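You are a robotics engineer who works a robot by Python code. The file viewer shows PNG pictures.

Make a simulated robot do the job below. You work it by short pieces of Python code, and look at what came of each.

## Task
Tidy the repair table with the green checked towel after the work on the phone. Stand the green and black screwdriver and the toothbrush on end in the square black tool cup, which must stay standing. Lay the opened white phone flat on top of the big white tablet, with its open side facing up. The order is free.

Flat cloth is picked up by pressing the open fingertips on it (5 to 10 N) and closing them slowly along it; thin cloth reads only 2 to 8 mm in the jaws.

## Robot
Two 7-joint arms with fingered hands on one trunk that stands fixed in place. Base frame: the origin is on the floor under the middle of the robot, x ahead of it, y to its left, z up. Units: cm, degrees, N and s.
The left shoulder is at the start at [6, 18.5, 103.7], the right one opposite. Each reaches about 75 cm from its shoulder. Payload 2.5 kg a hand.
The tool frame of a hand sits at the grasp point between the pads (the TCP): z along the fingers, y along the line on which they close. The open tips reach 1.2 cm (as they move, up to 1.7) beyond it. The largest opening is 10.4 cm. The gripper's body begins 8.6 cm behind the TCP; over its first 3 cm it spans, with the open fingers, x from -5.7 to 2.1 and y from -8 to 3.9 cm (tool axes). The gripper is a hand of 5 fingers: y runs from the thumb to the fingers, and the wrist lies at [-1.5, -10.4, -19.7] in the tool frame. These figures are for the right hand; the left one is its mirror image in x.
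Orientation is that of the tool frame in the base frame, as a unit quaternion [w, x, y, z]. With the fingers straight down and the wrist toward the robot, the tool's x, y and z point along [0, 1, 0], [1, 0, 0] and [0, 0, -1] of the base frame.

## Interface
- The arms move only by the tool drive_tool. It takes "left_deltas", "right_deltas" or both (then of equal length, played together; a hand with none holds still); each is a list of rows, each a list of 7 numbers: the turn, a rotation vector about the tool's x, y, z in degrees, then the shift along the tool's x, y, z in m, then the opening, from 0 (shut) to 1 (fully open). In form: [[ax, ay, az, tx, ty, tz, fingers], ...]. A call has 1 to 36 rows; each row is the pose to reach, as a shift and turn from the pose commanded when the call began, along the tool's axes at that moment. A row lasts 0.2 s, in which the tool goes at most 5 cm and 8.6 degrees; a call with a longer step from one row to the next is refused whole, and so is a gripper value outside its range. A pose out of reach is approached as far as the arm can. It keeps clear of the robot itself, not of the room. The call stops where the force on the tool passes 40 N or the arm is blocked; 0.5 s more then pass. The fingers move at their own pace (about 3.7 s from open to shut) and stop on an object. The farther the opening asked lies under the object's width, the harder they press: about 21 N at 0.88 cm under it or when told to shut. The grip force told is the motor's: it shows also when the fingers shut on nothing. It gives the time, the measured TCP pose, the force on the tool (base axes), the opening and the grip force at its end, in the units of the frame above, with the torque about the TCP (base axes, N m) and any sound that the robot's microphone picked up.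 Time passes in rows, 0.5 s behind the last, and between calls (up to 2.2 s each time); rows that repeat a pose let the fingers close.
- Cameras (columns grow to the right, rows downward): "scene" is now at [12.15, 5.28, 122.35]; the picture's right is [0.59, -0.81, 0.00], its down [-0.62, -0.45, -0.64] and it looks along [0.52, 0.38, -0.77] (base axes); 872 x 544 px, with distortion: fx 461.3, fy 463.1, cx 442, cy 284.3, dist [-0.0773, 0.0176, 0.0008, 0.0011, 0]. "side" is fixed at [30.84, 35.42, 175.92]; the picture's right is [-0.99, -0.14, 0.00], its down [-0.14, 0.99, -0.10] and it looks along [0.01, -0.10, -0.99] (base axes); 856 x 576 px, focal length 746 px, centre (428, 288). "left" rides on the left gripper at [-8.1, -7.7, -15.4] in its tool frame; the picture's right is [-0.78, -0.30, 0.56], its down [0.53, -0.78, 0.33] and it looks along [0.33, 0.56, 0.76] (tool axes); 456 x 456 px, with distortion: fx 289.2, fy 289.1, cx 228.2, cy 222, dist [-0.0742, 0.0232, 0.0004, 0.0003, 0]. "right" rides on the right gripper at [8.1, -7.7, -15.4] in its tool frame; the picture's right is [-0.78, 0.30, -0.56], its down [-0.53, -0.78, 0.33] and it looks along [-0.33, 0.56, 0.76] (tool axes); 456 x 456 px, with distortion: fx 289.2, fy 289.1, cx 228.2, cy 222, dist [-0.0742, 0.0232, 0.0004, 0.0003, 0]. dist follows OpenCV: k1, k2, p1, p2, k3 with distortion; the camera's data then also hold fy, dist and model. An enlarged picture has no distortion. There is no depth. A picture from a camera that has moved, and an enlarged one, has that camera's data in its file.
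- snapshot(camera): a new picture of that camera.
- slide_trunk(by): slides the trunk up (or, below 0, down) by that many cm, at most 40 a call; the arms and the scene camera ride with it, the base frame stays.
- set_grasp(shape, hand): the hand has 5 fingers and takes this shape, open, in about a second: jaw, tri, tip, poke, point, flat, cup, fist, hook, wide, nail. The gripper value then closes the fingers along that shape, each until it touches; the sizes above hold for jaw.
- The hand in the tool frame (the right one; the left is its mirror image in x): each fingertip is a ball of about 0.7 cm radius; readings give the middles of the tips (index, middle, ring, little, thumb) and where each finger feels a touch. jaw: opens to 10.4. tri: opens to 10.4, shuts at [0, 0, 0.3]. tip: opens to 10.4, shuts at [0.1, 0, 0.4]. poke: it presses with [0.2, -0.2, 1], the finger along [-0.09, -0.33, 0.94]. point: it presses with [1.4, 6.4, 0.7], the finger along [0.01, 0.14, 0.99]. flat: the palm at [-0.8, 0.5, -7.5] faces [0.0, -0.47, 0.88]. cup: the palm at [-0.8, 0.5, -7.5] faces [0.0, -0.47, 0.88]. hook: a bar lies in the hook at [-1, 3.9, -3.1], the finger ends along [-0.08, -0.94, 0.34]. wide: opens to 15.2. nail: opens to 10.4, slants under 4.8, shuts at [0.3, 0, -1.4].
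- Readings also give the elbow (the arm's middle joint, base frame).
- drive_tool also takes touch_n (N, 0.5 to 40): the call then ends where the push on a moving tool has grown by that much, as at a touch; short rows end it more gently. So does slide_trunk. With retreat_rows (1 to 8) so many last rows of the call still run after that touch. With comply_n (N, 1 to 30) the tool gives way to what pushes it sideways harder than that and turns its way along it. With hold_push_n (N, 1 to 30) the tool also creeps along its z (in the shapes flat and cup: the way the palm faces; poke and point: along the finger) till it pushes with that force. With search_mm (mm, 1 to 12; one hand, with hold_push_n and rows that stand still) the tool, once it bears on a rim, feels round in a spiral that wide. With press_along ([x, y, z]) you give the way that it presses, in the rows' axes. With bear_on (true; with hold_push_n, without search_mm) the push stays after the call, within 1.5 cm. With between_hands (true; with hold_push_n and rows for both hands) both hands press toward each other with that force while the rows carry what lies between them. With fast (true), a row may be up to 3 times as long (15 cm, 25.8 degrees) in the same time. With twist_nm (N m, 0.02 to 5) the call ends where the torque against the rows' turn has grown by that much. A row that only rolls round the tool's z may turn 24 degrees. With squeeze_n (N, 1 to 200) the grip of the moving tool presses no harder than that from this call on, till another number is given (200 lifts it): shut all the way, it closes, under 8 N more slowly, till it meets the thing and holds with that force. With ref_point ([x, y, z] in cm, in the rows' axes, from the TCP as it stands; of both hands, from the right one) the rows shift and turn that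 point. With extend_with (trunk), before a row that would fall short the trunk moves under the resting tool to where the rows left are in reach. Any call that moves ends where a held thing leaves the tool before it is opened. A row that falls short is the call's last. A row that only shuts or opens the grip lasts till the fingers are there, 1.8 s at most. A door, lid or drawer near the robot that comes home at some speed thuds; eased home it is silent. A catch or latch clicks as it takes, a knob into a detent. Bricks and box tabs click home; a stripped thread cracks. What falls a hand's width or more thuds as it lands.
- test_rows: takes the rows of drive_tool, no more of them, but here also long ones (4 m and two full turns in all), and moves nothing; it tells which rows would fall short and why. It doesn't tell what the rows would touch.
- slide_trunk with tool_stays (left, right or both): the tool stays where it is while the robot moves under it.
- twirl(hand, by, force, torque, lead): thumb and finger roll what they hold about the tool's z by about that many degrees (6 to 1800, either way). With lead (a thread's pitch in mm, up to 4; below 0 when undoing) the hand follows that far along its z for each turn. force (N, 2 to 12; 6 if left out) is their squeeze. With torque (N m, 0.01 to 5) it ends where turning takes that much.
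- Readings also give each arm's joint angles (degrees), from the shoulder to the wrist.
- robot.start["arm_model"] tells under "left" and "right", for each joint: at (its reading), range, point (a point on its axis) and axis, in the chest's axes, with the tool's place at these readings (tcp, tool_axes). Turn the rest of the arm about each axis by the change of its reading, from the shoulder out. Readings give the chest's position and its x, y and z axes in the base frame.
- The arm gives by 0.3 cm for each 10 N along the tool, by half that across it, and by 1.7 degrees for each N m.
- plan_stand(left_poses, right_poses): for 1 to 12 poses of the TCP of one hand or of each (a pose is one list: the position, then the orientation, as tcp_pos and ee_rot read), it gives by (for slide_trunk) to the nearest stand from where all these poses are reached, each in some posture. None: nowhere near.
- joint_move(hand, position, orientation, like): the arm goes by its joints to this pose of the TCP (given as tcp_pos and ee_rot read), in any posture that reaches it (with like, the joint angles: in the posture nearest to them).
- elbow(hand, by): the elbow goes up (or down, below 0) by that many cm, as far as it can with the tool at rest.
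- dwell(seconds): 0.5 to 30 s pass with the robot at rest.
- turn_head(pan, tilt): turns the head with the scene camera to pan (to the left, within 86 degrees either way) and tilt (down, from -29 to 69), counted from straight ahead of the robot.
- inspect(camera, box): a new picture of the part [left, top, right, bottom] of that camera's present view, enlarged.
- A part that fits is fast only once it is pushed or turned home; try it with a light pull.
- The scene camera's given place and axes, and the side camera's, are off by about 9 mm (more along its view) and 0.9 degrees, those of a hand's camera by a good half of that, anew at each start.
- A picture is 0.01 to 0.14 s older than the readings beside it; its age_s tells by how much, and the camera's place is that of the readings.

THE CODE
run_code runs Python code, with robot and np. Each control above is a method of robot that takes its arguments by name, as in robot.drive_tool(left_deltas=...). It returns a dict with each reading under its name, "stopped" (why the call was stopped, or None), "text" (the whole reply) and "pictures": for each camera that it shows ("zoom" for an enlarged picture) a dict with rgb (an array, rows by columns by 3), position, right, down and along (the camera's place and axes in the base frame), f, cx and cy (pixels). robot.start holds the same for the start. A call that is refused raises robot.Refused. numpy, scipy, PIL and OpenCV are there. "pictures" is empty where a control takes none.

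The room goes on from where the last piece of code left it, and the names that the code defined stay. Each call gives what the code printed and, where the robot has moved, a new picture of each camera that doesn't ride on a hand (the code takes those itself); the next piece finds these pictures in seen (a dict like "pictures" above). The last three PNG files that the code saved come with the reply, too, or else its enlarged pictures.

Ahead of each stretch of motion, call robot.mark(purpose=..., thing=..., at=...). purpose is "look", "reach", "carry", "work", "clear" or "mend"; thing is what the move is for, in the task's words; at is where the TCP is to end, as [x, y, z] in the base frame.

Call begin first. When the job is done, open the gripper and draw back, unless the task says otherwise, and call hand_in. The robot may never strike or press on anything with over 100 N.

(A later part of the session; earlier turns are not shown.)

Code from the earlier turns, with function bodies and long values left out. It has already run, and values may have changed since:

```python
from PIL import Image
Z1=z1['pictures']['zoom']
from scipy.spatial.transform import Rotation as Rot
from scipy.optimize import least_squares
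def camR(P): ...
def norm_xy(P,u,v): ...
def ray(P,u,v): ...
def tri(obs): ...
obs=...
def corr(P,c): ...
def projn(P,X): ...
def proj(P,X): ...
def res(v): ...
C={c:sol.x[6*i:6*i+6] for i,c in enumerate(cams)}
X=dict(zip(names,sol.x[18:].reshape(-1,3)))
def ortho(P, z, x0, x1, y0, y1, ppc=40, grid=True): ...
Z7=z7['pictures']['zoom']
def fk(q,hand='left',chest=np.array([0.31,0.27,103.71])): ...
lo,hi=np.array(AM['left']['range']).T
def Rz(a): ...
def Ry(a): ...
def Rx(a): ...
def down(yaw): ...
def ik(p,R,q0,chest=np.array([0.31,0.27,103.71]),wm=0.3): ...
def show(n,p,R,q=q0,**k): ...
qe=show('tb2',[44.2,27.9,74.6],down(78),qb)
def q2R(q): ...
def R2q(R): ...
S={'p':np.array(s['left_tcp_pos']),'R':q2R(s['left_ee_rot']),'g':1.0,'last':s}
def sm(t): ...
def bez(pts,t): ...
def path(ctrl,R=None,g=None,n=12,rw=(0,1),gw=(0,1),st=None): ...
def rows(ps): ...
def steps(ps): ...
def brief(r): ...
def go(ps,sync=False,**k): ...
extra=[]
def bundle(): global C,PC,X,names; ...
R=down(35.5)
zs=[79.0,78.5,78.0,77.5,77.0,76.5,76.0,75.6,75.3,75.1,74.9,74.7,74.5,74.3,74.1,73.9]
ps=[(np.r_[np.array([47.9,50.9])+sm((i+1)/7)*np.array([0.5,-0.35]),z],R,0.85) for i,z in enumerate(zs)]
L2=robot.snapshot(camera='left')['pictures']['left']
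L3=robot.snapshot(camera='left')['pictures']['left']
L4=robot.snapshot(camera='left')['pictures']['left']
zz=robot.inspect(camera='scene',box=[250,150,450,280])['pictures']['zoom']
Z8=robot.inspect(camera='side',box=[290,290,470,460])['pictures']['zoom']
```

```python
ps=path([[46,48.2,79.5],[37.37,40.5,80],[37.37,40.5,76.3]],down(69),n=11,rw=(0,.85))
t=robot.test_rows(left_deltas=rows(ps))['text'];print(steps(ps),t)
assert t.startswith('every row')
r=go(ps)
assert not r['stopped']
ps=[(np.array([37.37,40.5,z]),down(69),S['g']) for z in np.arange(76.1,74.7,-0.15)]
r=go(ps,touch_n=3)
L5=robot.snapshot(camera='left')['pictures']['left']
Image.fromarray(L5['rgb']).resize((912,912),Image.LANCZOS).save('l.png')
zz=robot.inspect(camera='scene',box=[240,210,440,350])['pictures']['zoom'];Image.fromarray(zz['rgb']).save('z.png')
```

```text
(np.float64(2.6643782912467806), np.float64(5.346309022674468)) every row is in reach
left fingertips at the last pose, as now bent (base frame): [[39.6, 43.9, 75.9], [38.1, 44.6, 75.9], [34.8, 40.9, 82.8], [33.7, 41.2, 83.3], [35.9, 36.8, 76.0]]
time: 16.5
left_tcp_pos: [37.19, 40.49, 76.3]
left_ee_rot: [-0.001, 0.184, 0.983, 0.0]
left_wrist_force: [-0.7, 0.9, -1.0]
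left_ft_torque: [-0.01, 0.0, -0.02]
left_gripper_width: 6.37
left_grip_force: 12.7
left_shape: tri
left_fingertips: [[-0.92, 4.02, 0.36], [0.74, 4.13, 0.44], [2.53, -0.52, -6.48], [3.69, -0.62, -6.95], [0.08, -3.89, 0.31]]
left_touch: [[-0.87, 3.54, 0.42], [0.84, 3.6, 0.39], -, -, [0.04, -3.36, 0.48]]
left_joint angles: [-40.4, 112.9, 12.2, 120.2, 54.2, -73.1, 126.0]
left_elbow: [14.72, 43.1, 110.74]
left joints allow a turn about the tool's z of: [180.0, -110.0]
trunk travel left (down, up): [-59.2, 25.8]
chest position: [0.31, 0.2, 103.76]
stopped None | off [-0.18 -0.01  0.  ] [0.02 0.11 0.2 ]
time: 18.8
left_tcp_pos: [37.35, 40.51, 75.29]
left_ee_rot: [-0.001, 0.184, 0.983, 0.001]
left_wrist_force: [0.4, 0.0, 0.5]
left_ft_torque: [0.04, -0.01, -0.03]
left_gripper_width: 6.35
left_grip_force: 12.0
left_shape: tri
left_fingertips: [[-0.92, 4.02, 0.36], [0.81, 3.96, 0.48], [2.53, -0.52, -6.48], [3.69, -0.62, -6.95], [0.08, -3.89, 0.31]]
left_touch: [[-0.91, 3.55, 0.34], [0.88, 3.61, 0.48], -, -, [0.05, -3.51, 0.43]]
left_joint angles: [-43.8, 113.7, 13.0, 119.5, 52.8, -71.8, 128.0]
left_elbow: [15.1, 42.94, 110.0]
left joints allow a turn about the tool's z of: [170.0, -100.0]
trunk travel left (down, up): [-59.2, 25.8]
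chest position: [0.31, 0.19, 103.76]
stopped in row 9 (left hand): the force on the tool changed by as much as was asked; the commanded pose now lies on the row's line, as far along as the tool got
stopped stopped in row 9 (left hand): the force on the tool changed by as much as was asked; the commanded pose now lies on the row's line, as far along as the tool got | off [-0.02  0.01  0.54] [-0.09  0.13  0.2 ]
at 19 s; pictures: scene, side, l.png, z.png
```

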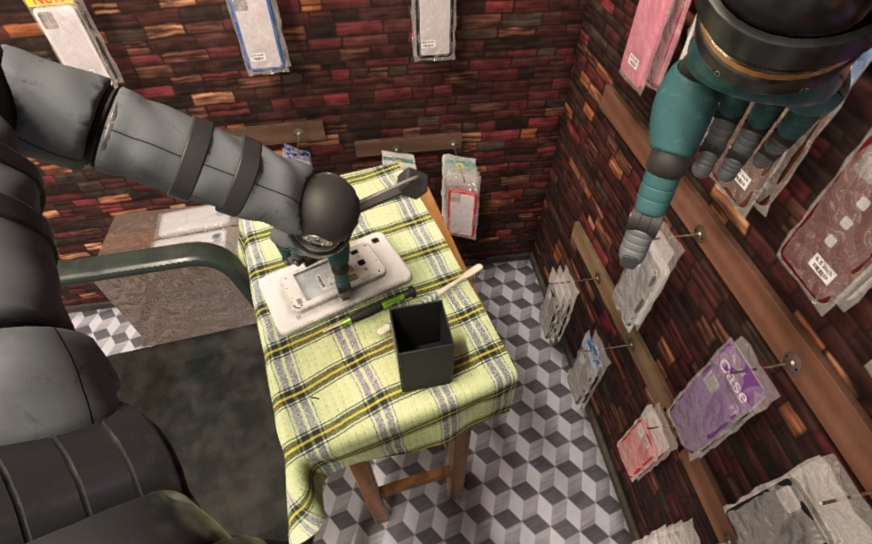

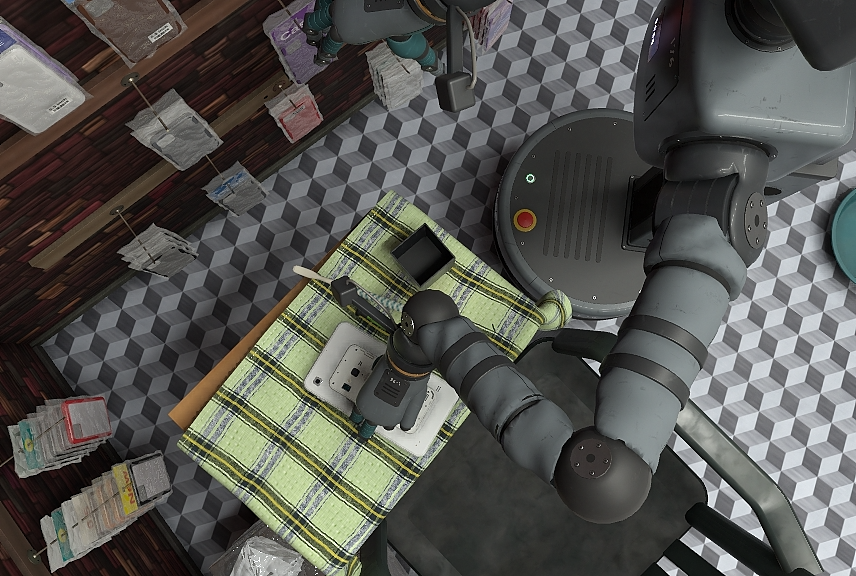

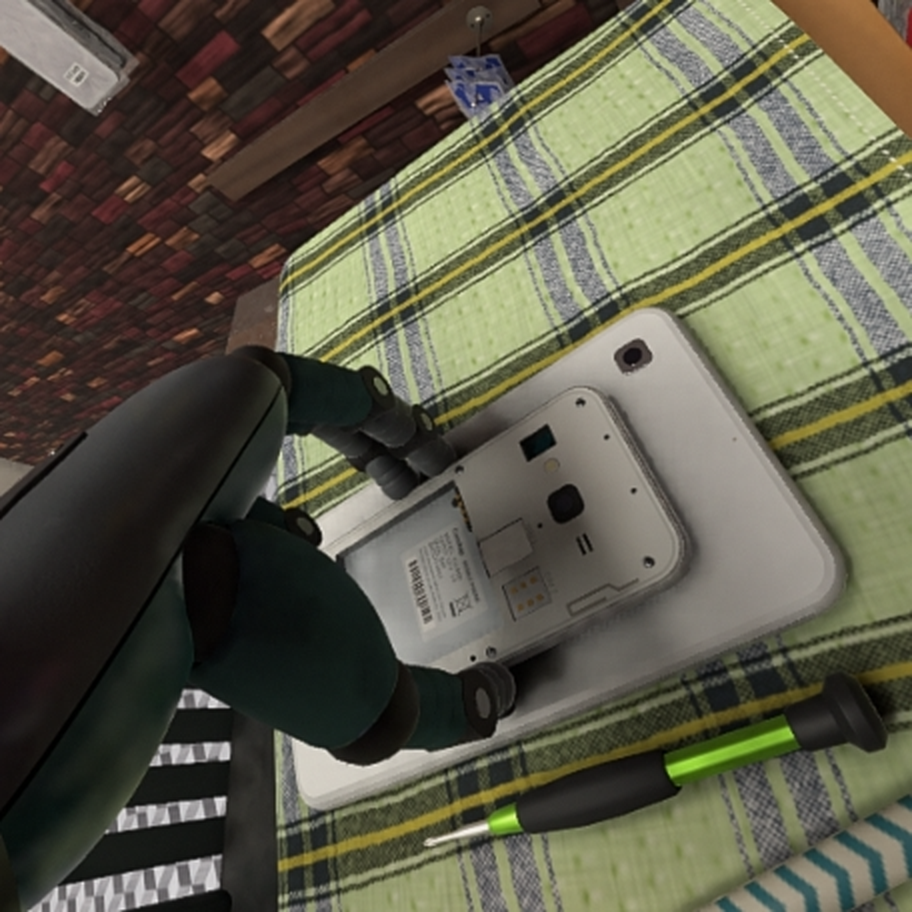

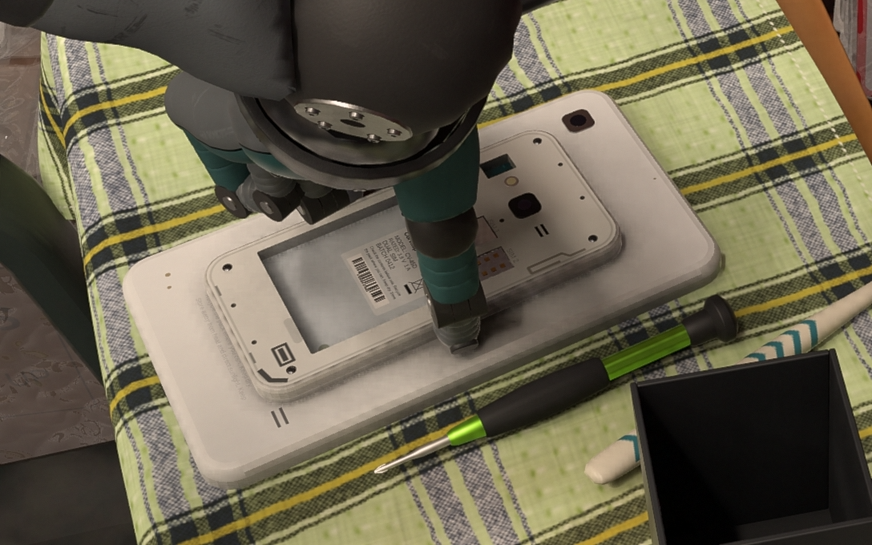

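```python
for k,uv in {'tabcam':(632,355),'tabmic':(735,439),'sdtip':(425,844),'sdgreen2':(490,826),'sdgreen1':(671,770),'sdgreen0':(793,732)}.items():
    obs[k].append(('left',L5,uv[0]/2,uv[1]/2))
extra.append(lambda X:(X['tabmic'][2]-74.2)/0.1)
bundle()
Image.fromarray(ortho(corr(Z7,C['side']),73.9,27,54,20,40)).save('o1.png')
Image.fromarray(ortho(corr(Z1,C['scene']),73.9,27,54,20,40)).save('o2.png')
Z9=robot.inspect(camera='scene',box=[370,250,500,340])['pictures']['zoom'];Image.fromarray(Z9['rgb']).save('z.png')
```

```text
16.366900651734674 {'scene': array([ 0.74, -0.1 ,  0.34, -0.1 ,  0.43, -0.23]), 'side': array([-0.2 , -0.03,  0.36, -0.3 , -0.4 ,  0.18]), 'left': array([ 0.36, -0.2 ,  0.16,  0.58,  0.14,  0.07])}
cupA [33.96 26.77 81.8 ] [0.11 0.12 0.15]
cupB [38.29 22.92 81.78] [0.11 0.12 0.15]
cupC [34.39 18.49 81.79] [0.12 0.13 0.15]
cupD [30.04 22.35 81.81] [0.11 0.13 0.15]
sdtip [30.39 35.56 73.73] [0.1  0.12 0.13]
sdgreen2 [32.71 34.47 73.88] [0.11 0.13 0.17]
sdgreen1 [37.85 32.13 74.09] [0.11 0.12 0.18]
sdgreen0 [40.62 30.81 74.14] [0.12 0.12 0.2 ]
tbhead [51.82 25.65 73.49] [0.19 0.14 0.28]
tbend [34.24 29.64 74.37] [0.14 0.14 0.27]
tabcam [46.09 40.47 74.34] [0.1  0.11 0.13]
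phcam [51.   46.88 74.09] [0.11 0.12 0.15]
ph1 [54.24 46.98 74.08] [0.12 0.12 0.14]
ph2 [49.63 44.22 74.08] [0.11 0.11 0.14]
ph3 [47.42 56.67 74.08] [0.12 0.13 0.14]
ph4 [43.19 53.31 74.08] [0.12 0.13 0.14]
tabdot [31.8  47.09 74.22] [0.1  0.13 0.1 ]
tabmic [45.55 36.24 74.22] [0.1  0.11 0.1 ]
tabspk [29.9  39.3  74.22] [0.1  0.13 0.1 ]
at 19 s; pictures: o1.png, o2.png, z.png
```

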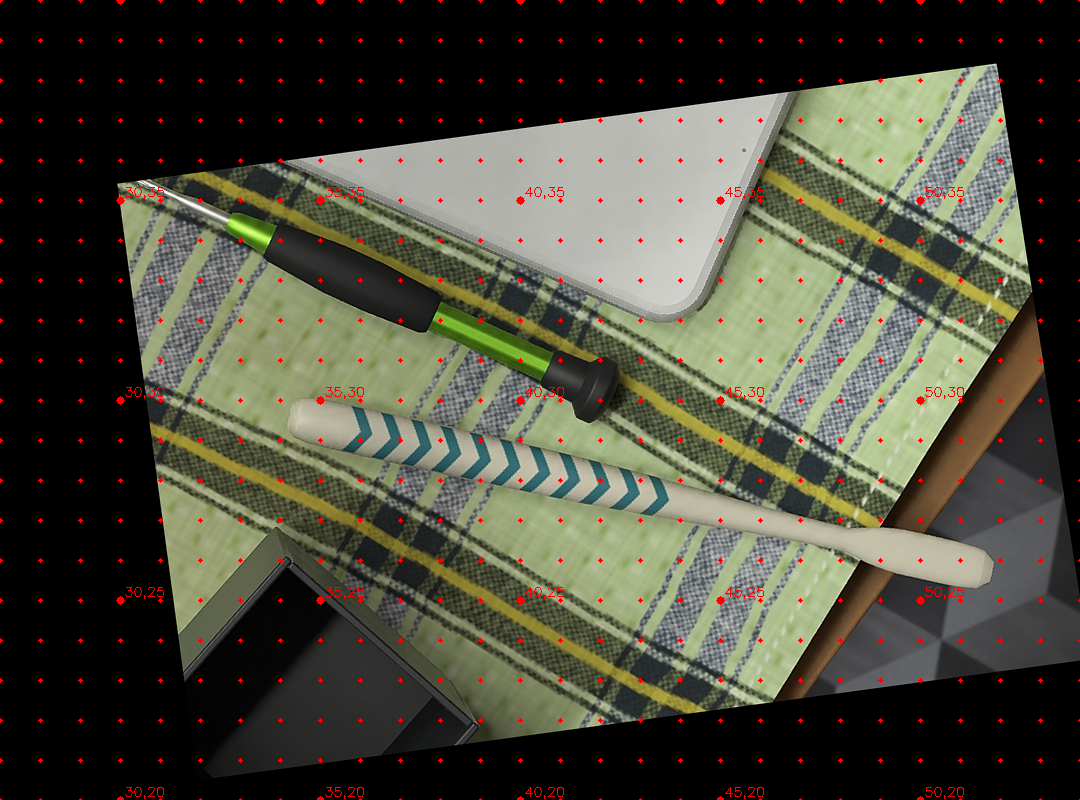

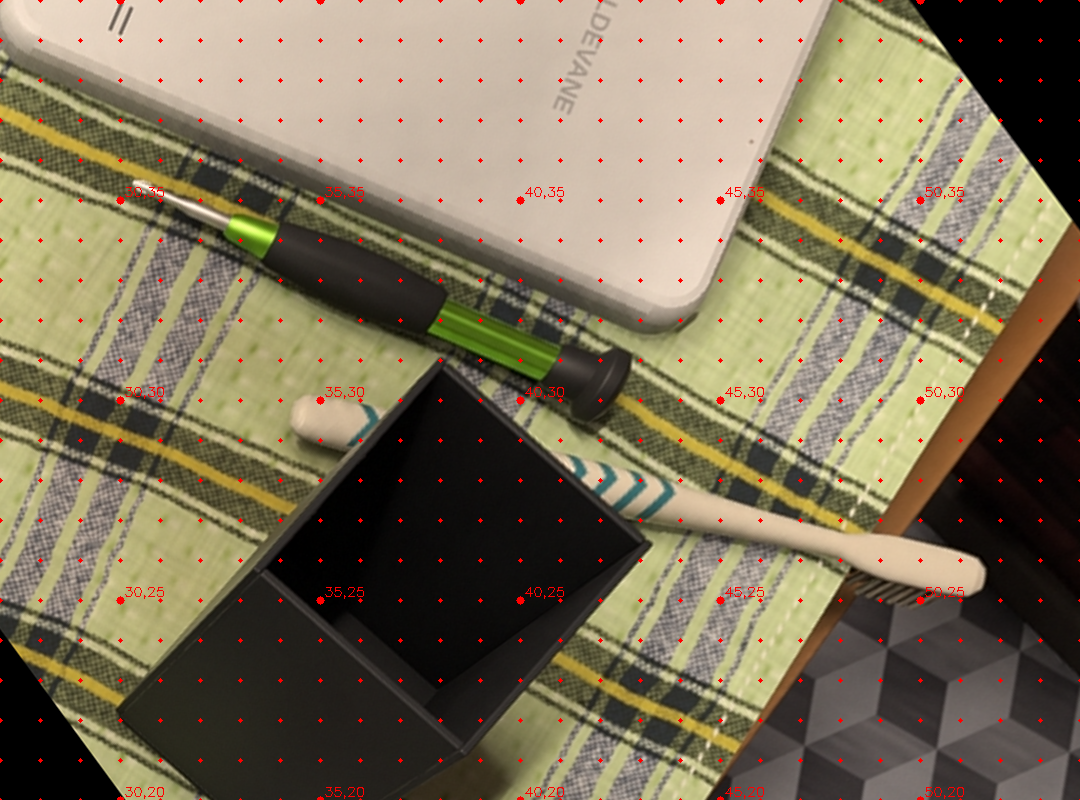

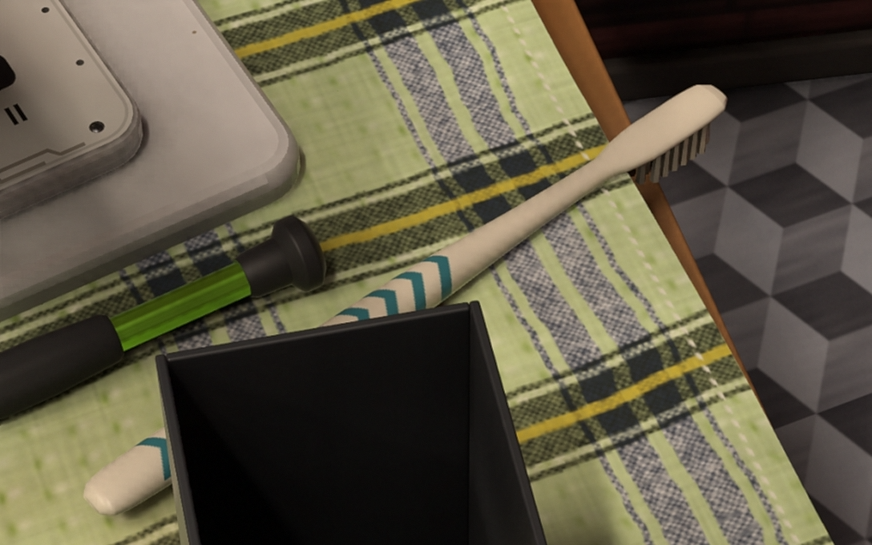

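```python
HS=np.array([[1.5,-10.4,-19.7,4.5],[1.5,-6.8,-14.9,4.5],[1.5,-3.2,-11,4.3],[1.5,0,-8.5,4.2],[1,2.5,-2.3,1.1],[2.7,2.5,-2.5,1.1],[4.3,2,-3.5,1.1],[2.6,.3,-3.5,1],[4,0,-4.3,1],[4.6,2,-6,1.3],[0,-1.6,.3,.7],[0,-3,-2,1],[0,-4.2,-5,1.3],[-.5,-4,-8,1.8],[0,1.6,.4,.7],[-.3,2.8,-2,1],[-.6,3.6,-4,1.1],[-8.1,-7.7,-15.4,3]])
cup=np.array([X[k] for k in ('cupA','cupB','cupC','cupD')]);cc=cup.mean(0);print(cc)
rim=np.vstack([np.linspace(cup[i],cup[(i+1)%4],15) for i in range(4)])
cuppts=np.vstack([rim-[0,0,h] for h in range(9)])
def clear(p,R,pts=cuppts):
    c=HS[:,:3]@R.T+p;d=np.linalg.norm(c[:,None]-pts[None],axis=2).min(1)-HS[:,3];return round(float(d.min()),1),int(d.argmin())
for tilt in (30,35,40):
    R=down(77.8)@Ry(tilt);pg=np.array([44.0,27.45,73.9])-0.35*R[:,2]
    p1=path([[37.35,40.5,78],[38.3,39.2,80.5]],g=0.8,n=6)
    p2=path([[42,34,84],pg+[1.5,0,7],pg+[0.3,0,2.5]],R,0.2,n=15,rw=(0,.85),st=p1[-1])
    print(tilt,[clear(p,R_) for p,R_,g in p1+p2]);print(robot.test_rows(left_deltas=rows(p1+p2+[(pg,R,.2)]))['text'])
    show('g',pg,R,qe)
```

```text
[34.17 22.63 81.79]
30 [(7.3, 1), (8.0, 1), (8.5, 12), (8.4, 12), (8.4, 12), (8.4, 12), (8.3, 12), (8.1, 12), (8.0, 12), (7.9, 12), (7.6, 11), (7.2, 11), (6.7, 11), (6.2, 11), (5.9, 11), (5.9, 11), (5.9, 11), (5.9, 11), (5.8, 11), (5.7, 11), (5.7, 11)]
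left hand would fall short: row 15, 16, 17, 18, 19, 20, 21, 22 (row 15: joint 1, 2 at its end (1 is at the shoulder); short by 1.1 cm and 2.0 degrees; another posture of the arm reaches the last pose; with extend_with the robot looks for a place from which the rows are in reach)
left fingertips at the last pose, as now bent (base frame): [[45.6, 31.2, 73.4], [44.1, 31.5, 74.3], [45.1, 26.7, 81.1], [44.3, 26.7, 82.1], [43.2, 23.6, 73.9]]
g [  94.   23. -128.   67.   88. -100.  110.] err 0.00 marg 15 elb [ 32.  28. 105.] wr [50. 15. 92.] cam [57. 17. 83.]
35 [(7.3, 1), (8.0, 1), (8.5, 12), (8.4, 12), (8.4, 12), (8.4, 12), (8.3, 12), (8.2, 12), (8.0, 12), (7.9, 11), (7.6, 11), (7.2, 11), (6.7, 11), (6.2, 11), (6.0, 11), (6.0, 11), (6.1, 11), (6.0, 10), (5.9, 10), (5.8, 10), (5.7, 10)]
left hand would fall short: row 15, 16, 17, 18, 19, 20, 21, 22 (row 15: joint 1, 2 at its end (1 is at the shoulder); short by 1.7 cm and 4.0 degrees; another posture of the arm reaches the last pose; with extend_with the robot looks for a place from which the rows are in reach)
left fingertips at the last pose, as now bent (base frame): [[45.5, 31.2, 73.4], [44.2, 31.5, 74.3], [45.7, 26.5, 81.0], [45.0, 26.6, 82.1], [43.2, 23.6, 73.9]]
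g [  92.   19. -129.   59.   90. -102.  103.] err 0.00 marg 13 elb [ 32.  26. 104.] wr [52. 15. 91.] cam [58. 17. 82.]
40 [(7.3, 1), (8.0, 1), (8.5, 12), (8.4, 12), (8.4, 12), (8.4, 12), (8.3, 12), (8.2, 12), (8.0, 12), (7.9, 11), (7.7, 11), (7.3, 11), (6.8, 11), (6.3, 11), (6.1, 11), (6.2, 11), (6.2, 10), (6.0, 10), (5.9, 10), (5.8, 10), (5.7, 10)]
left hand would fall short: row 14, 15, 16, 17, 18, 19, 20, 21, 22 (row 14: joint 1, 2 at its end (1 is at the shoulder); short by 0.8 cm and 2.0 degrees; another posture of the arm reaches the last pose; with extend_with the robot looks for a place from which the rows are in reach)
left fingertips at the last pose, as now bent (base frame): [[45.5, 31.2, 73.3], [44.2, 31.5, 74.4], [46.3, 26.4, 80.8], [45.7, 26.4, 81.9], [43.2, 23.6, 73.9]]
g [  89.   14. -131.   50.   92. -105.   96.] err 0.00 marg 10 elb [ 33.  24. 102.] wr [53. 15. 90.] cam [58. 16. 81.]
at 19 s; pictures: scene, side
```

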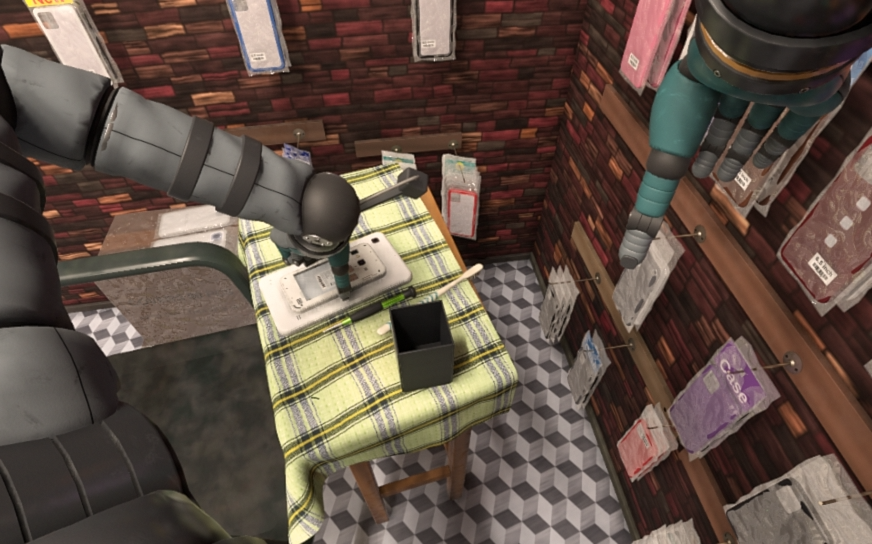

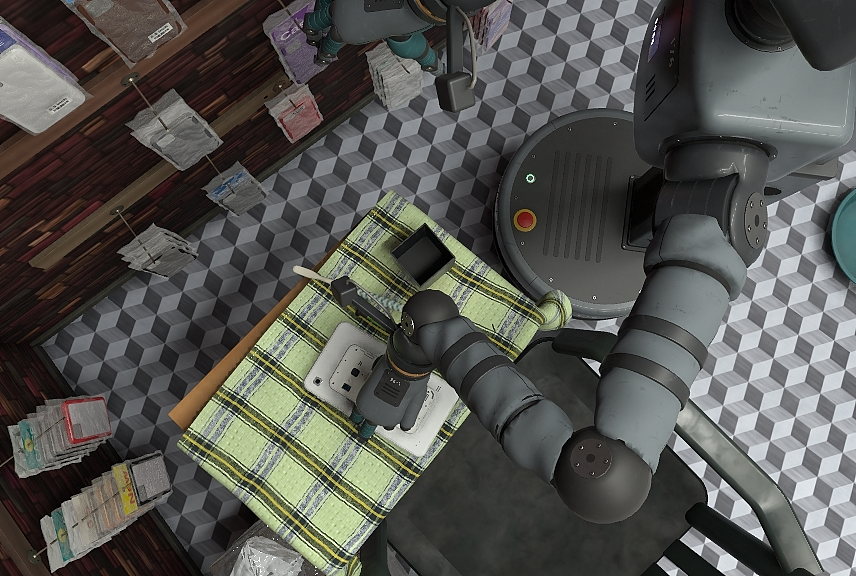

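```python
qn=np.array(S['last']['left_joint angles'])
def ik_near(p,R,q0):
    def f(q):
        pp,RR,_=fk(q);return np.r_[(pp-p)*10,np.degrees(Rot.from_matrix(RR@R.T).as_rotvec())*3,(q-q0)*0.003]
    return least_squares(f,q0,bounds=(lo,hi)).x
tilt=36
Rg=down(77.8)@Ry(tilt);pg=np.array([44.0,27.45,73.9])-0.35*Rg[:,2]
for pa,pb in (([37.35,40.5,82],pg+[0,0,6]),([37.35,40.5,85],pg+[0,0,9])):
    qa=ik_near(np.array(pa),S['R'],np.array([-25,111,8,122,62,-80,115.]));qb,e,m=ik(pb,Rg,np.array([92,19,-129,59,90,-102,103.]))
    print(qa,qb,e,m)
    for t in np.linspace(0,1,11):
        p,R,pts=fk(qa+(qb-qa)*t);print(round(t,1),p,'z',R[:,2],'elb',pts[3],'wr',pts[5],clear(p,R),'low',((HS[:,:3]@R.T+p)[:,2]-HS[:,3]).min().round(1))
```

```text
[-26.04 111.5    9.81 121.57  62.14 -79.09 116.97] [ 102.21   18.91 -133.2    63.79   96.31 -105.81  100.66] 0.0013538257821673844 9.19357231360128
0.0 [37.35 40.5  82.  ] z [ 0.  0. -1.] elb [ 12.31  43.52 112.14] wr [ 32.2   31.29 101.72] (10.0, 12) low 80.9
0.1 [33.48 44.01 78.81] z [-0.04 -0.12 -0.99] elb [  9.28  44.95 108.8 ] wr [31.55 36.28 99.71] (12.7, 12) low 77.5
0.2 [30.45 43.64 74.28] z [-0.09 -0.28 -0.96] elb [  7.97  45.54 104.57] wr [31.26 39.13 96.18] (12.8, 1) low 72.8
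0.3 [28.93 40.22 69.81] z [-0.16 -0.44 -0.88] elb [  8.59  45.27 100.25] wr [32.07 39.48 91.95] (10.4, 1) low 68.1
0.4 [28.77 35.1  66.49] z [-0.25 -0.56 -0.79] elb [11.01 44.18 96.59] wr [34.16 37.46 88.07] (6.6, 1) low 64.6
0.5 [29.49 29.79 64.77] z [-0.37 -0.61 -0.7 ] elb [14.81 42.34 94.25] wr [37.18 33.65 85.42] (2.4, 1) low 62.8
0.6 [30.78 25.61 64.57] z [-0.5  -0.57 -0.65] elb [19.39 39.85 93.67] wr [40.56 28.9  84.42] (-1.1, 2) low 62.7
0.7 [32.74 23.36 65.69] z [-0.61 -0.46 -0.65] elb [24.   36.84 95.  ] wr [43.84 24.1  85.1 ] (-1.8, 2) low 63.8
0.8 [35.68 23.24 68.25] z [-0.66 -0.28 -0.69] elb [27.97 33.44 98.1 ] wr [46.87 19.99 87.35] (-0.8, 2) low 66.6
0.9 [39.69 24.87 72.83] z [-0.65 -0.08 -0.75] elb [ 30.69  29.76 102.61] wr [49.68 16.97 91.22] (0.6, 10) low 71.4
1.0 [44.2  27.41 80.18] z [-0.57  0.12 -0.81] elb [ 31.78  25.92 108.  ] wr [52.13 15.   97.03] (5.5, 10) low 79.2
[-19.15 111.42   9.52 121.72  66.34 -82.6  112.61] [ 107.06   18.87 -134.89   65.37   98.95 -107.32   99.2 ] 0.0016627022975972898 7.68082596032869
0.0 [37.35 40.5  85.  ] z [ 0.  0. -1.] elb [ 11.26  43.54 112.78] wr [ 32.2   31.29 104.72] (11.3, 11) low 83.9
0.1 [33.87 43.27 81.36] z [-0.05 -0.15 -0.99] elb [  8.67  44.96 109.08] wr [ 31.77  36.2  102.48] (12.8, 12) low 80.0
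0.2 [31.42 42.41 76.69] z [-0.09 -0.32 -0.94] elb [  7.88  45.54 104.73] wr [31.85 38.94 98.79] (12.2, 12) low 75.1
0.3 [30.4  38.77 72.34] z [-0.16 -0.48 -0.86] elb [  8.97  45.26 100.49] wr [33.08 39.17 94.55] (9.7, 12) low 70.5
0.4 [30.51 33.68 69.26] z [-0.26 -0.59 -0.76] elb [11.75 44.16 97.1 ] wr [35.49 37.05 90.81] (5.4, 11) low 67.3
0.5 [31.24 28.58 67.75] z [-0.39 -0.62 -0.68] elb [15.75 42.32 95.14] wr [38.64 33.17 88.36] (0.5, 12) low 65.8
0.6 [32.38 24.69 67.66] z [-0.52 -0.57 -0.64] elb [20.32 39.83 94.99] wr [41.94 28.38 87.54] (-0.6, 3) low 65.7
0.7 [34.08 22.73 68.79] z [-0.62 -0.45 -0.64] elb [24.76 36.82 96.69] wr [44.98 23.62 88.31] (-1.4, 2) low 66.9
0.8 [36.69 22.87 71.34] z [-0.67 -0.27 -0.69] elb [ 28.39  33.42 100.08] wr [47.68 19.61 90.55] (-0.1, 8) low 69.6
0.9 [40.27 24.7  75.89] z [-0.65 -0.08 -0.75] elb [ 30.7   29.76 104.74] wr [50.1  16.75 94.34] (0.8, 10) low 74.5
1.0 [44.2  27.41 83.18] z [-0.57  0.12 -0.81] elb [ 31.34  25.93 110.12] wr [ 52.13  15.   100.03] (5.6, 10) low 82.2
at 19 s; pictures: none, as the robot has not moved
```

```python
def ik_q1(p,R,q1,qi):
    def f(q):
        pp,RR,_=fk(q);return np.r_[(pp-p)*10,np.degrees(Rot.from_matrix(RR@R.T).as_rotvec())*3,(q[0]-q1)*0.1]
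    r=least_squares(f,qi,bounds=(lo,hi));return r.x,np.linalg.norm(r.fun[:6])
out=[]
pa=np.array([37.35,40.5,83.]);qa=ik_near(pa,S['R'],np.array([-25,111,8,122,62,-80,115.]))
for pb,tl,yw in (([40,36,86],5,72),([42,33,86],10,75),([42,33,90],15,75),([43,31,88],0,70),([43,31,88],20,75),([40,36,88],0,60),([42,33,88],0,50),([42,33,88],20,50)):
  for q1 in (70,90,110,130,150):
    pb=np.array(pb,float);Rb=down(yw)@Ry(tl)
    qb,e=ik_q1(pb,Rb,q1,np.array([q1,60,-120,100,70,-90,120.]))
    tr=[fk(qa+(qb-qa)*t) for t in np.linspace(0,1,15)];P=np.array([t[0] for t in tr])
    print(pb,tl,yw,qb.round(0),'e%.1f'%e,'marg %.0f'%np.minimum(qb-lo,hi-qb).min(),'minz %.1f len %.1f'%(P[:,2].min(),np.linalg.norm(np.diff(P,axis=0),axis=1).sum()),min(clear(t[0],t[1]) for t in tr))
```

```text
[40. 36. 86.] 5 72 [  85.   68.  -80.  114.   57. -115.  107.] e0.2 marg 0 minz 80.7 len 20.0 (8.2, 11)
[40. 36. 86.] 5 72 [  90.   68.  -86.  114.   59. -113.  108.] e0.0 marg 2 minz 80.4 len 20.6 (8.0, 11)
[40. 36. 86.] 5 72 [ 110.   67. -110.  114.   65. -106.  112.] e0.0 marg 9 minz 79.0 len 23.3 (6.3, 11)
[40. 36. 86.] 5 72 [ 130.   62. -135.  114.   72.  -96.  116.] e0.0 marg 12 minz 77.0 len 29.0 (3.4, 11)
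[40. 36. 86.] 5 72 [ 138.   57. -147.  114.   77.  -89.  118.] e0.0 marg 0 minz 75.8 len 33.9 (1.4, 11)
[42. 33. 86.] 10 75 [  99.   56.  -97.  104.   66. -115.  113.] e0.2 marg 0 minz 77.4 len 28.0 (5.5, 11)
[42. 33. 86.] 10 75 [  99.   56.  -97.  104.   66. -115.  113.] e0.1 marg 0 minz 77.4 len 28.1 (5.5, 11)
[42. 33. 86.] 10 75 [ 110.   55. -112.  104.   72. -109.  116.] e0.0 marg 6 minz 76.3 len 30.5 (4.1, 11)
[42. 33. 86.] 10 75 [ 130.   45. -141.  104.   85.  -92.  119.] e0.0 marg 6 minz 73.8 len 40.1 (-0.7, 11)
[42. 33. 86.] 10 75 [ 133.   41. -147.  104.   89.  -87.  119.] e0.0 marg 0 minz 73.2 len 43.3 (-0.9, 12)
[42. 33. 90.] 15 75 [ 114.   51. -110.   98.   76. -115.  109.] e0.2 marg 0 minz 77.1 len 33.0 (4.5, 11)
[42. 33. 90.] 15 75 [ 114.   51. -111.   98.   77. -115.  109.] e0.1 marg 0 minz 77.1 len 33.0 (4.5, 11)
[42. 33. 90.] 15 75 [ 114.   51. -111.   98.   77. -115.  109.] e0.0 marg 0 minz 77.1 len 33.1 (4.5, 11)
[42. 33. 90.] 15 75 [ 130.   44. -135.   98.   88. -101.  111.] e0.0 marg 12 minz 74.9 len 40.3 (0.7, 11)
[42. 33. 90.] 15 75 [ 137.   37. -147.   98.   96.  -92.  110.] e0.0 marg 0 minz 73.7 len 46.3 (-1.0, 12)
[43. 31. 88.] 0 70 [  92.   60.  -84.  113.   61. -115.  114.] e0.2 marg 0 minz 80.0 len 25.2 (6.4, 11)
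[43. 31. 88.] 0 70 [  92.   60.  -84.  113.   61. -115.  114.] e0.0 marg 0 minz 80.0 len 25.2 (6.4, 11)
[43. 31. 88.] 0 70 [ 110.   59. -106.  113.   68. -106.  118.] e0.0 marg 9 minz 78.8 len 27.7 (4.7, 11)
[43. 31. 88.] 0 70 [ 130.   53. -132.  113.   77.  -93.  123.] e0.0 marg 15 minz 76.9 len 34.1 (1.2, 11)
[43. 31. 88.] 0 70 [ 140.   45. -147.  113.   84.  -83.  124.] e0.0 marg 0 minz 75.6 len 41.2 (-0.6, 11)
[43. 31. 88.] 20 75 [ 109.   44. -112.   91.   78. -115.  108.] e0.1 marg 0 minz 74.7 len 37.3 (3.1, 11)
[43. 31. 88.] 20 75 [ 109.   44. -112.   91.   78. -115.  108.] e0.1 marg 0 minz 74.7 len 37.3 (3.1, 11)
[43. 31. 88.] 20 75 [ 110.   43. -112.   91.   79. -115.  109.] e0.0 marg 0 minz 74.7 len 37.4 (3.0, 11)
[43. 31. 88.] 20 75 [ 130.   30. -146.   91.  100.  -93.  109.] e0.0 marg 1 minz 71.6 len 50.2 (-1.7, 2)
[43. 31. 88.] 20 75 [ 130.   30. -147.   91.  100.  -92.  109.] e0.1 marg 0 minz 71.6 len 50.7 (-2.0, 2)
[40. 36. 88.] 0 60 [  70.   74.  -58.  122.   54. -110.   95.] e0.0 marg 5 minz 83.0 len 15.2 (10.0, 11)
[40. 36. 88.] 0 60 [  90.   76.  -81.  122.   58. -105.   98.] e0.0 marg 10 minz 83.0 len 16.9 (9.4, 11)
[40. 36. 88.] 0 60 [ 110.   76. -103.  122.   61. -101.  100.] e0.0 marg 14 minz 82.1 len 19.1 (8.4, 11)
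[40. 36. 88.] 0 60 [ 130.   74. -126.  122.   64.  -96.  103.] e0.0 marg 19 minz 80.8 len 22.2 (6.7, 11)
[40. 36. 88.] 0 60 [ 147.   68. -147.  122.   69.  -88.  107.] e0.0 marg 0 minz 79.1 len 27.3 (4.0, 11)
[42. 33. 88.] 0 50 [  70.   70.  -58.  121.   53. -107.   88.] e0.0 marg 8 minz 83.0 len 17.5 (8.8, 11)
[42. 33. 88.] 0 50 [  90.   73.  -81.  121.   58. -102.   93.] e0.0 marg 13 minz 82.5 len 19.1 (8.0, 11)
[42. 33. 88.] 0 50 [ 110.   72. -104.  121.   61.  -96.   96.] e0.0 marg 19 minz 81.4 len 21.2 (6.9, 11)
[42. 33. 88.] 0 50 [ 130.   69. -127.  121.   65.  -89.   99.] e0.0 marg 20 minz 80.0 len 24.8 (4.9, 11)
[42. 33. 88.] 0 50 [ 145.   62. -147.  121.   70.  -80.  103.] e0.0 marg 0 minz 78.4 len 30.7 (2.2, 11)
[42. 33. 88.] 20 50 [  97.   58.  -92.  109.   59. -115.   86.] e0.2 marg 0 minz 79.0 len 26.6 (5.9, 11)
[42. 33. 88.] 20 50 [  97.   58.  -92.  109.   59. -115.   86.] e0.0 marg 0 minz 78.9 len 26.7 (5.9, 11)
[42. 33. 88.] 20 50 [ 110.   57. -108.  109.   65. -108.   90.] e0.0 marg 7 minz 77.9 len 29.1 (4.3, 11)
[42. 33. 88.] 20 50 [ 130.   49. -135.  109.   76.  -94.   95.] e0.0 marg 12 minz 75.6 len 36.7 (0.5, 11)
[42. 33. 88.] 20 50 [ 138.   42. -147.  109.   82.  -86.   96.] e0.0 marg 0 minz 74.5 len 42.7 (-0.9, 11)
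at 19 s; pictures: none, as the robot has not moved
```

```python
pb=np.array([41,35,88.]);Rb=down(65)
qb,e=ik_q1(pb,Rb,90,np.array([90,70,-85,118,60,-105,105.]))
tr=[fk(qa+(qb-qa)*t) for t in np.linspace(0,1,15)];print(qb,min(t[0][2] for t in tr),min(clear(t[0],t[1]) for t in tr))
robot.mark(purpose='clear',thing='opened white phone',at=[37.35,40.5,83])
p0=[(S['p'].copy(),S['R'],0.78)]
r=go(p0+path([[37.35,40.5,83]],g=0.88,n=7,st=p0[-1]))
assert not r['stopped']
robot.mark(purpose='reach',thing='toothbrush',at=[float(x) for x in pg.round(1)])
try:
    r=robot.joint_move(hand='left',position=pb.tolist(),orientation=[float(x) for x in R2q(Rb)],like=qb.tolist());brief(r)
    S['p'],S['R'],S['last']=pb,Rb,r
    p2=path([[43.5,30,86],pg+[0.8,-0.2,7],pg+[0.2,0,2.2]],Rg,0.2,n=15,rw=(0,.9))
    print(steps(p2),[clear(p,R_)[0] for p,R_,g in p2]);print(robot.test_rows(left_deltas=rows(p2+[(pg,Rg,.2)]))['text'])
except robot.Refused as ex: print('refused',ex)
```

```text
[  90.     71.05  -81.22  118.27   58.2  -109.62  103.65] 82.17199945226591 (8.8, 11)
time: 22.4
left_tcp_pos: [37.47, 40.47, 82.96]
left_ee_rot: [-0.001, 0.184, 0.983, 0.0]
left_wrist_force: [0.5, 0.4, -0.8]
left_ft_torque: [-0.02, -0.03, 0.01]
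left_gripper_width: 9.07
left_grip_force: 0.0
left_shape: tri
left_fingertips: [[-0.92, 5.21, 0.29], [0.88, 5.24, 0.42], [2.53, -0.63, -5.5], [3.66, -0.74, -6.18], [0.02, -5.43, 0.31]]
left_joint angles: [-22.7, 110.4, 10.0, 122.3, 63.2, -81.5, 114.9]
left_elbow: [11.85, 43.67, 111.72]
left joints allow a turn about the tool's z of: [60.0, -110.0]
trunk travel left (down, up): [-59.2, 25.8]
chest position: [0.3, 0.19, 103.76]
stopped None | off [ 0.12 -0.03 -0.04] [0.02 0.11 0.2 ]
time: 26.6
left_tcp_pos: [41.01, 35.1, 88.07]
left_ee_rot: [0.001, 0.215, 0.977, -0.001]
left_wrist_force: [0.1, -0.3, 0.7]
left_ft_torque: [0.03, 0.01, 0.03]
left_gripper_width: 9.07
left_grip_force: 0.1
left_shape: tri
left_fingertips: [[-0.92, 5.21, 0.29], [0.88, 5.24, 0.42], [2.53, -0.63, -5.5], [3.66, -0.74, -6.18], [0.02, -5.43, 0.31]]
left_joint angles: [91.1, 71.4, -81.8, 119.0, 58.7, -110.0, 104.2]
left_elbow: [16.52, 43.7, 104.28]
trunk travel left (down, up): [-59.2, 25.8]
chest position: [0.45, 0.31, 103.8]
(np.float64(1.511481078610597), np.float64(4.223850893048431)) [10.2, 9.9, 9.4, 8.8, 8.1, 7.3, 6.5, 5.9, 5.6, 5.6, 5.8, 5.8, 5.7, 5.7, 5.6]
every row is in reach
left fingertips at the last pose, as now bent (base frame): [[45.8, 32.4, 73.3], [44.4, 32.7, 74.4], [45.2, 26.5, 80.1], [44.7, 26.5, 81.4], [42.9, 22.2, 73.9]]
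at 27 s; pictures: scene, side
```

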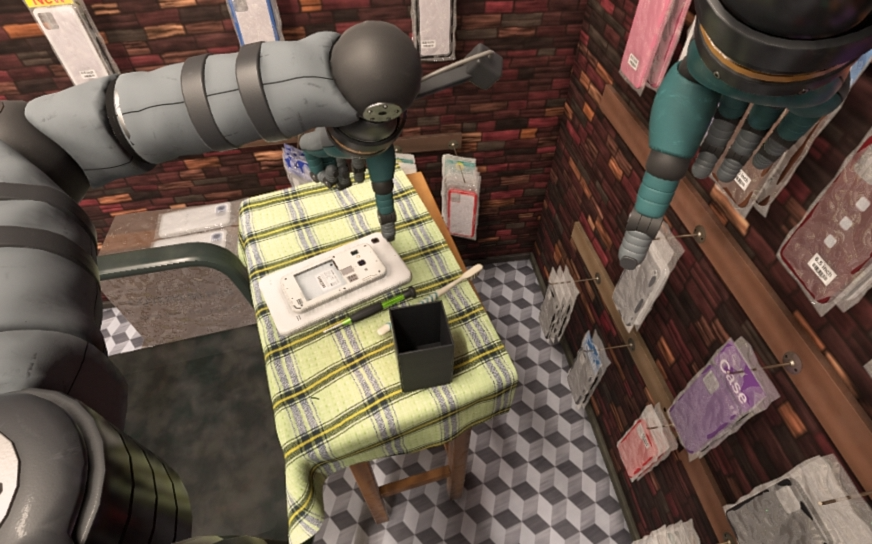

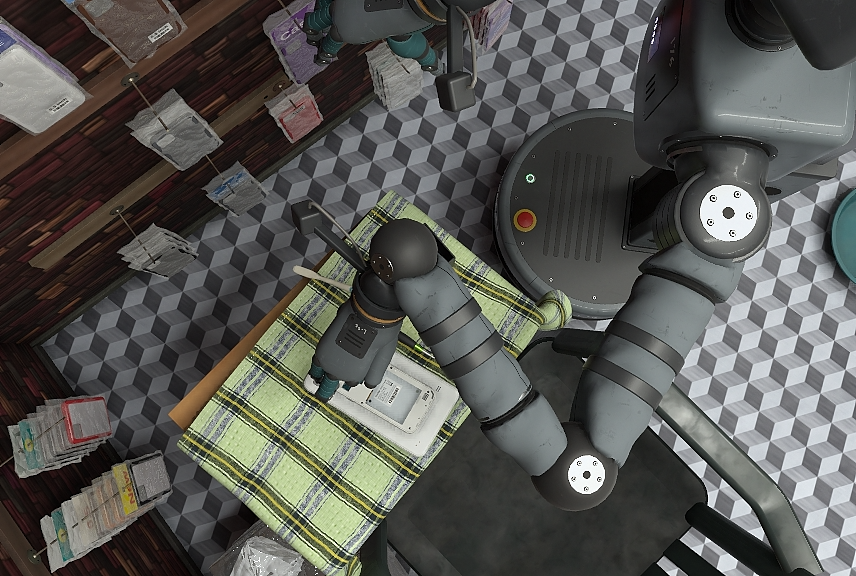

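```python
def leanR(head,ang): # tips the vertical toward heading by ang
    return Rot.from_rotvec(np.radians(ang)*np.array([-np.sin(np.radians(head)),np.cos(np.radians(head)),0])).as_matrix()
for yaw in (20,3,-15,-30,-45):
    Rc=leanR(-87,12)@down(yaw)@Ry(tilt-90)
    ps=[p2[4],p2[9],p2[-1],(pg,Rg,.2),(pg+[0,0,5],Rg,.2)]
    pc=np.array([34.3,20.8,83.6])
    ps+=path([pg+[0,0,18],pc+[0,0,11]],Rc,n=20,st=ps[-1])+[(pc,Rc,.2)]
    print(yaw,robot.test_rows(left_deltas=rows(ps))['text'].split('\n')[0]);show('c',pc,Rc,qb);show('c',pc+[0,0,11],Rc,qb)
```

```text
20 left hand would fall short: row 21, 22, 23, 24, 25, 26 (row 21: joint 4 at its end (1 is at the shoulder); short by 0.4 cm and 1.0 degrees; the last pose is in reach with the trunk moved by 5.0 cm; with extend_with the robot looks for a place from which the rows are in reach)
c [ 42. 109. -75. 144.   1. -17. 137.] err 0.66 marg 0 elb [  2.  45. 109.] wr [19. 31. 96.] cam [ 25.  22. 100.]
c [ 124.  111. -104.  144.   87.  -56.   69.] err 1.29 marg 0 elb [-0. 44. 99.] wr [ 20.  32. 108.] cam [ 25.  22. 111.]
3 every row is in reach
c [ 76. 105. -96. 134.  98. -21.  34.] err 0.00 marg 10 elb [  1.  45. 105.] wr [23. 35. 97.] cam [ 26.  25. 100.]
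c [103. 106. -89. 135. 107. -49.  44.] err 0.00 marg 9 elb [  0.  45. 103.] wr [ 23.  35. 108.] cam [ 26.  25. 111.]
-15 every row is in reach
c [ 83.  96. -98. 119. 127. -40.   1.] err 0.00 marg 25 elb [  5.  46. 104.] wr [29. 37. 98.] cam [ 29.  27. 101.]
c [102.  96. -90. 120. 126. -59.  20.] err 0.00 marg 24 elb [  5.  46. 104.] wr [ 29.  37. 109.] cam [ 29.  27. 112.]
-30 every row is in reach
c [ 36.  85. -45. 107. 130. -58.  -8.] err 0.00 marg 34 elb [ 10.  45. 101.] wr [34. 38. 98.] cam [ 32.  28. 101.]
c [ 59.  85. -46. 108. 132. -73.   8.] err 0.00 marg 32 elb [ 10.  45. 103.] wr [ 34.  38. 109.] cam [ 32.  28. 112.]
-45 every row is in reach
c [ 47.  72. -49.  95. 127. -78. -12.] err 0.00 marg 37 elb [14. 44. 98.] wr [39. 38. 98.] cam [ 34.  28. 101.]
c [ 73.  74. -59.  95. 134. -87.   0.] err 0.00 marg 28 elb [ 15.  44. 102.] wr [ 39.  38. 109.] cam [ 34.  28. 112.]
at 27 s; pictures: scene, side
```

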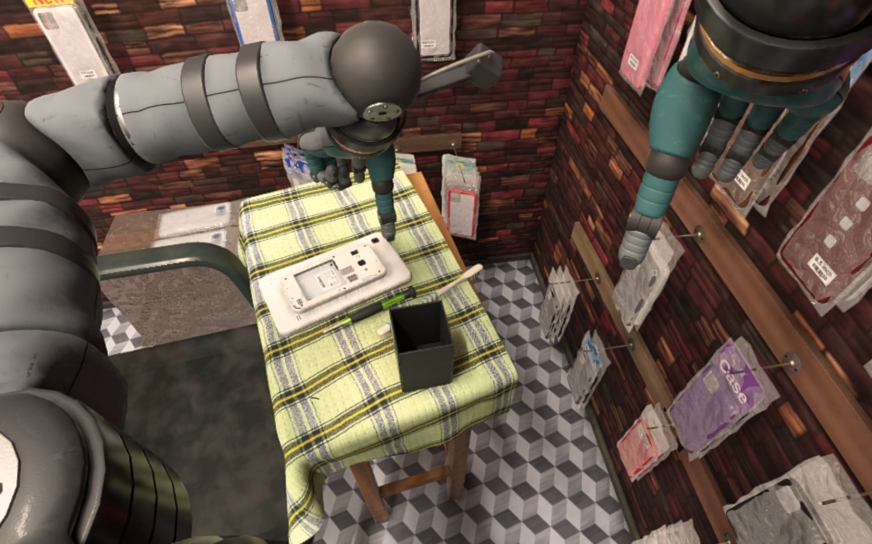

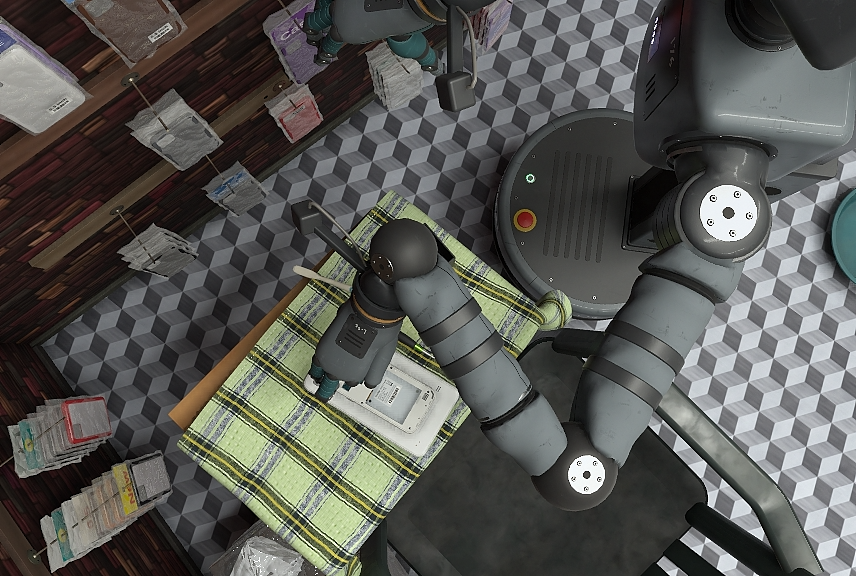

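```python
r=robot.set_grasp(shape='tip',hand='left');brief(r);S['g']=1.0
p2=path([[43.5,30,86],pg+[0.8,-0.2,7],pg+[0.1,0,2.0]],Rg,0.2,n=16,rw=(0,.9),gw=(0,.8))
r=go(p2)
def lpic(box=[130,190,330,390]):
    L=robot.snapshot(camera='left')['pictures']['left']
    Image.fromarray(L['rgb']).resize((912,912),Image.LANCZOS).save('l.png');return L
def tips(r): return np.array(r['left_fingertips'])@q2R(r['left_ee_rot']).T+r['left_tcp_pos']
L6=lpic();print(tips(r))
zz=robot.inspect(camera='scene',box=[370,230,510,330])['pictures']['zoom'];Image.fromarray(zz['rgb']).save('z.png')
Image.fromarray(ortho(corr(L6,C['left']),73.8,34,54,20,36,50)).save('o1.png')
```

```text
time: 27.5
left_tcp_pos: [41.0, 35.1, 88.06]
left_ee_rot: [0.001, 0.216, 0.976, -0.002]
left_wrist_force: [-0.4, -0.1, 0.5]
left_ft_torque: [-0.01, 0.03, 0.02]
left_gripper_width: 9.98
left_grip_force: 0.0
left_shape: tip
left_fingertips: [[0.01, 5.51, 0.42], [0.91, -0.28, -4.59], [2.53, -0.63, -5.5], [3.66, -0.74, -6.18], [-0.05, -5.89, 0.18]]
left_joint angles: [91.1, 71.4, -81.7, 119.0, 58.7, -109.9, 104.2]
left_elbow: [16.52, 43.7, 104.28]
trunk travel left (down, up): [-59.2, 25.8]
chest position: [0.44, 0.32, 103.8]
time: 31.2
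left_tcp_pos: [44.26, 27.47, 76.23]
left_ee_rot: [-0.305, 0.104, 0.946, 0.034]
left_wrist_force: [-1.2, 0.0, -0.4]
left_ft_torque: [0.02, 0.03, -0.01]
left_gripper_width: 2.19
left_grip_force: 0.0
left_shape: tip
left_fingertips: [[0.01, 1.57, 0.25], [0.95, -0.4, -4.9], [2.47, -0.73, -5.56], [3.59, -0.81, -6.3], [0.01, -1.7, 0.28]]
left_joint angles: [91.1, 22.5, -118.4, 62.2, 82.0, -110.3, 102.3]
left_elbow: [31.55, 27.22, 103.11]
left joints allow a turn about the tool's z of: [150.0, -20.0]
trunk travel left (down, up): [-59.2, 25.8]
chest position: [0.51, 0.07, 103.54]
stopped None | off [-0.04  0.06  0.05] [-0.25 -0.25  0.26]
[[44.45 29.04 76.03]
 [46.21 26.62 80.76]
 [45.31 26.48 82.18]
 [44.83 26.51 83.44]
 [43.72 25.85 76.01]]
at 31 s; pictures: scene, side, l.png, z.png, o1.png
```

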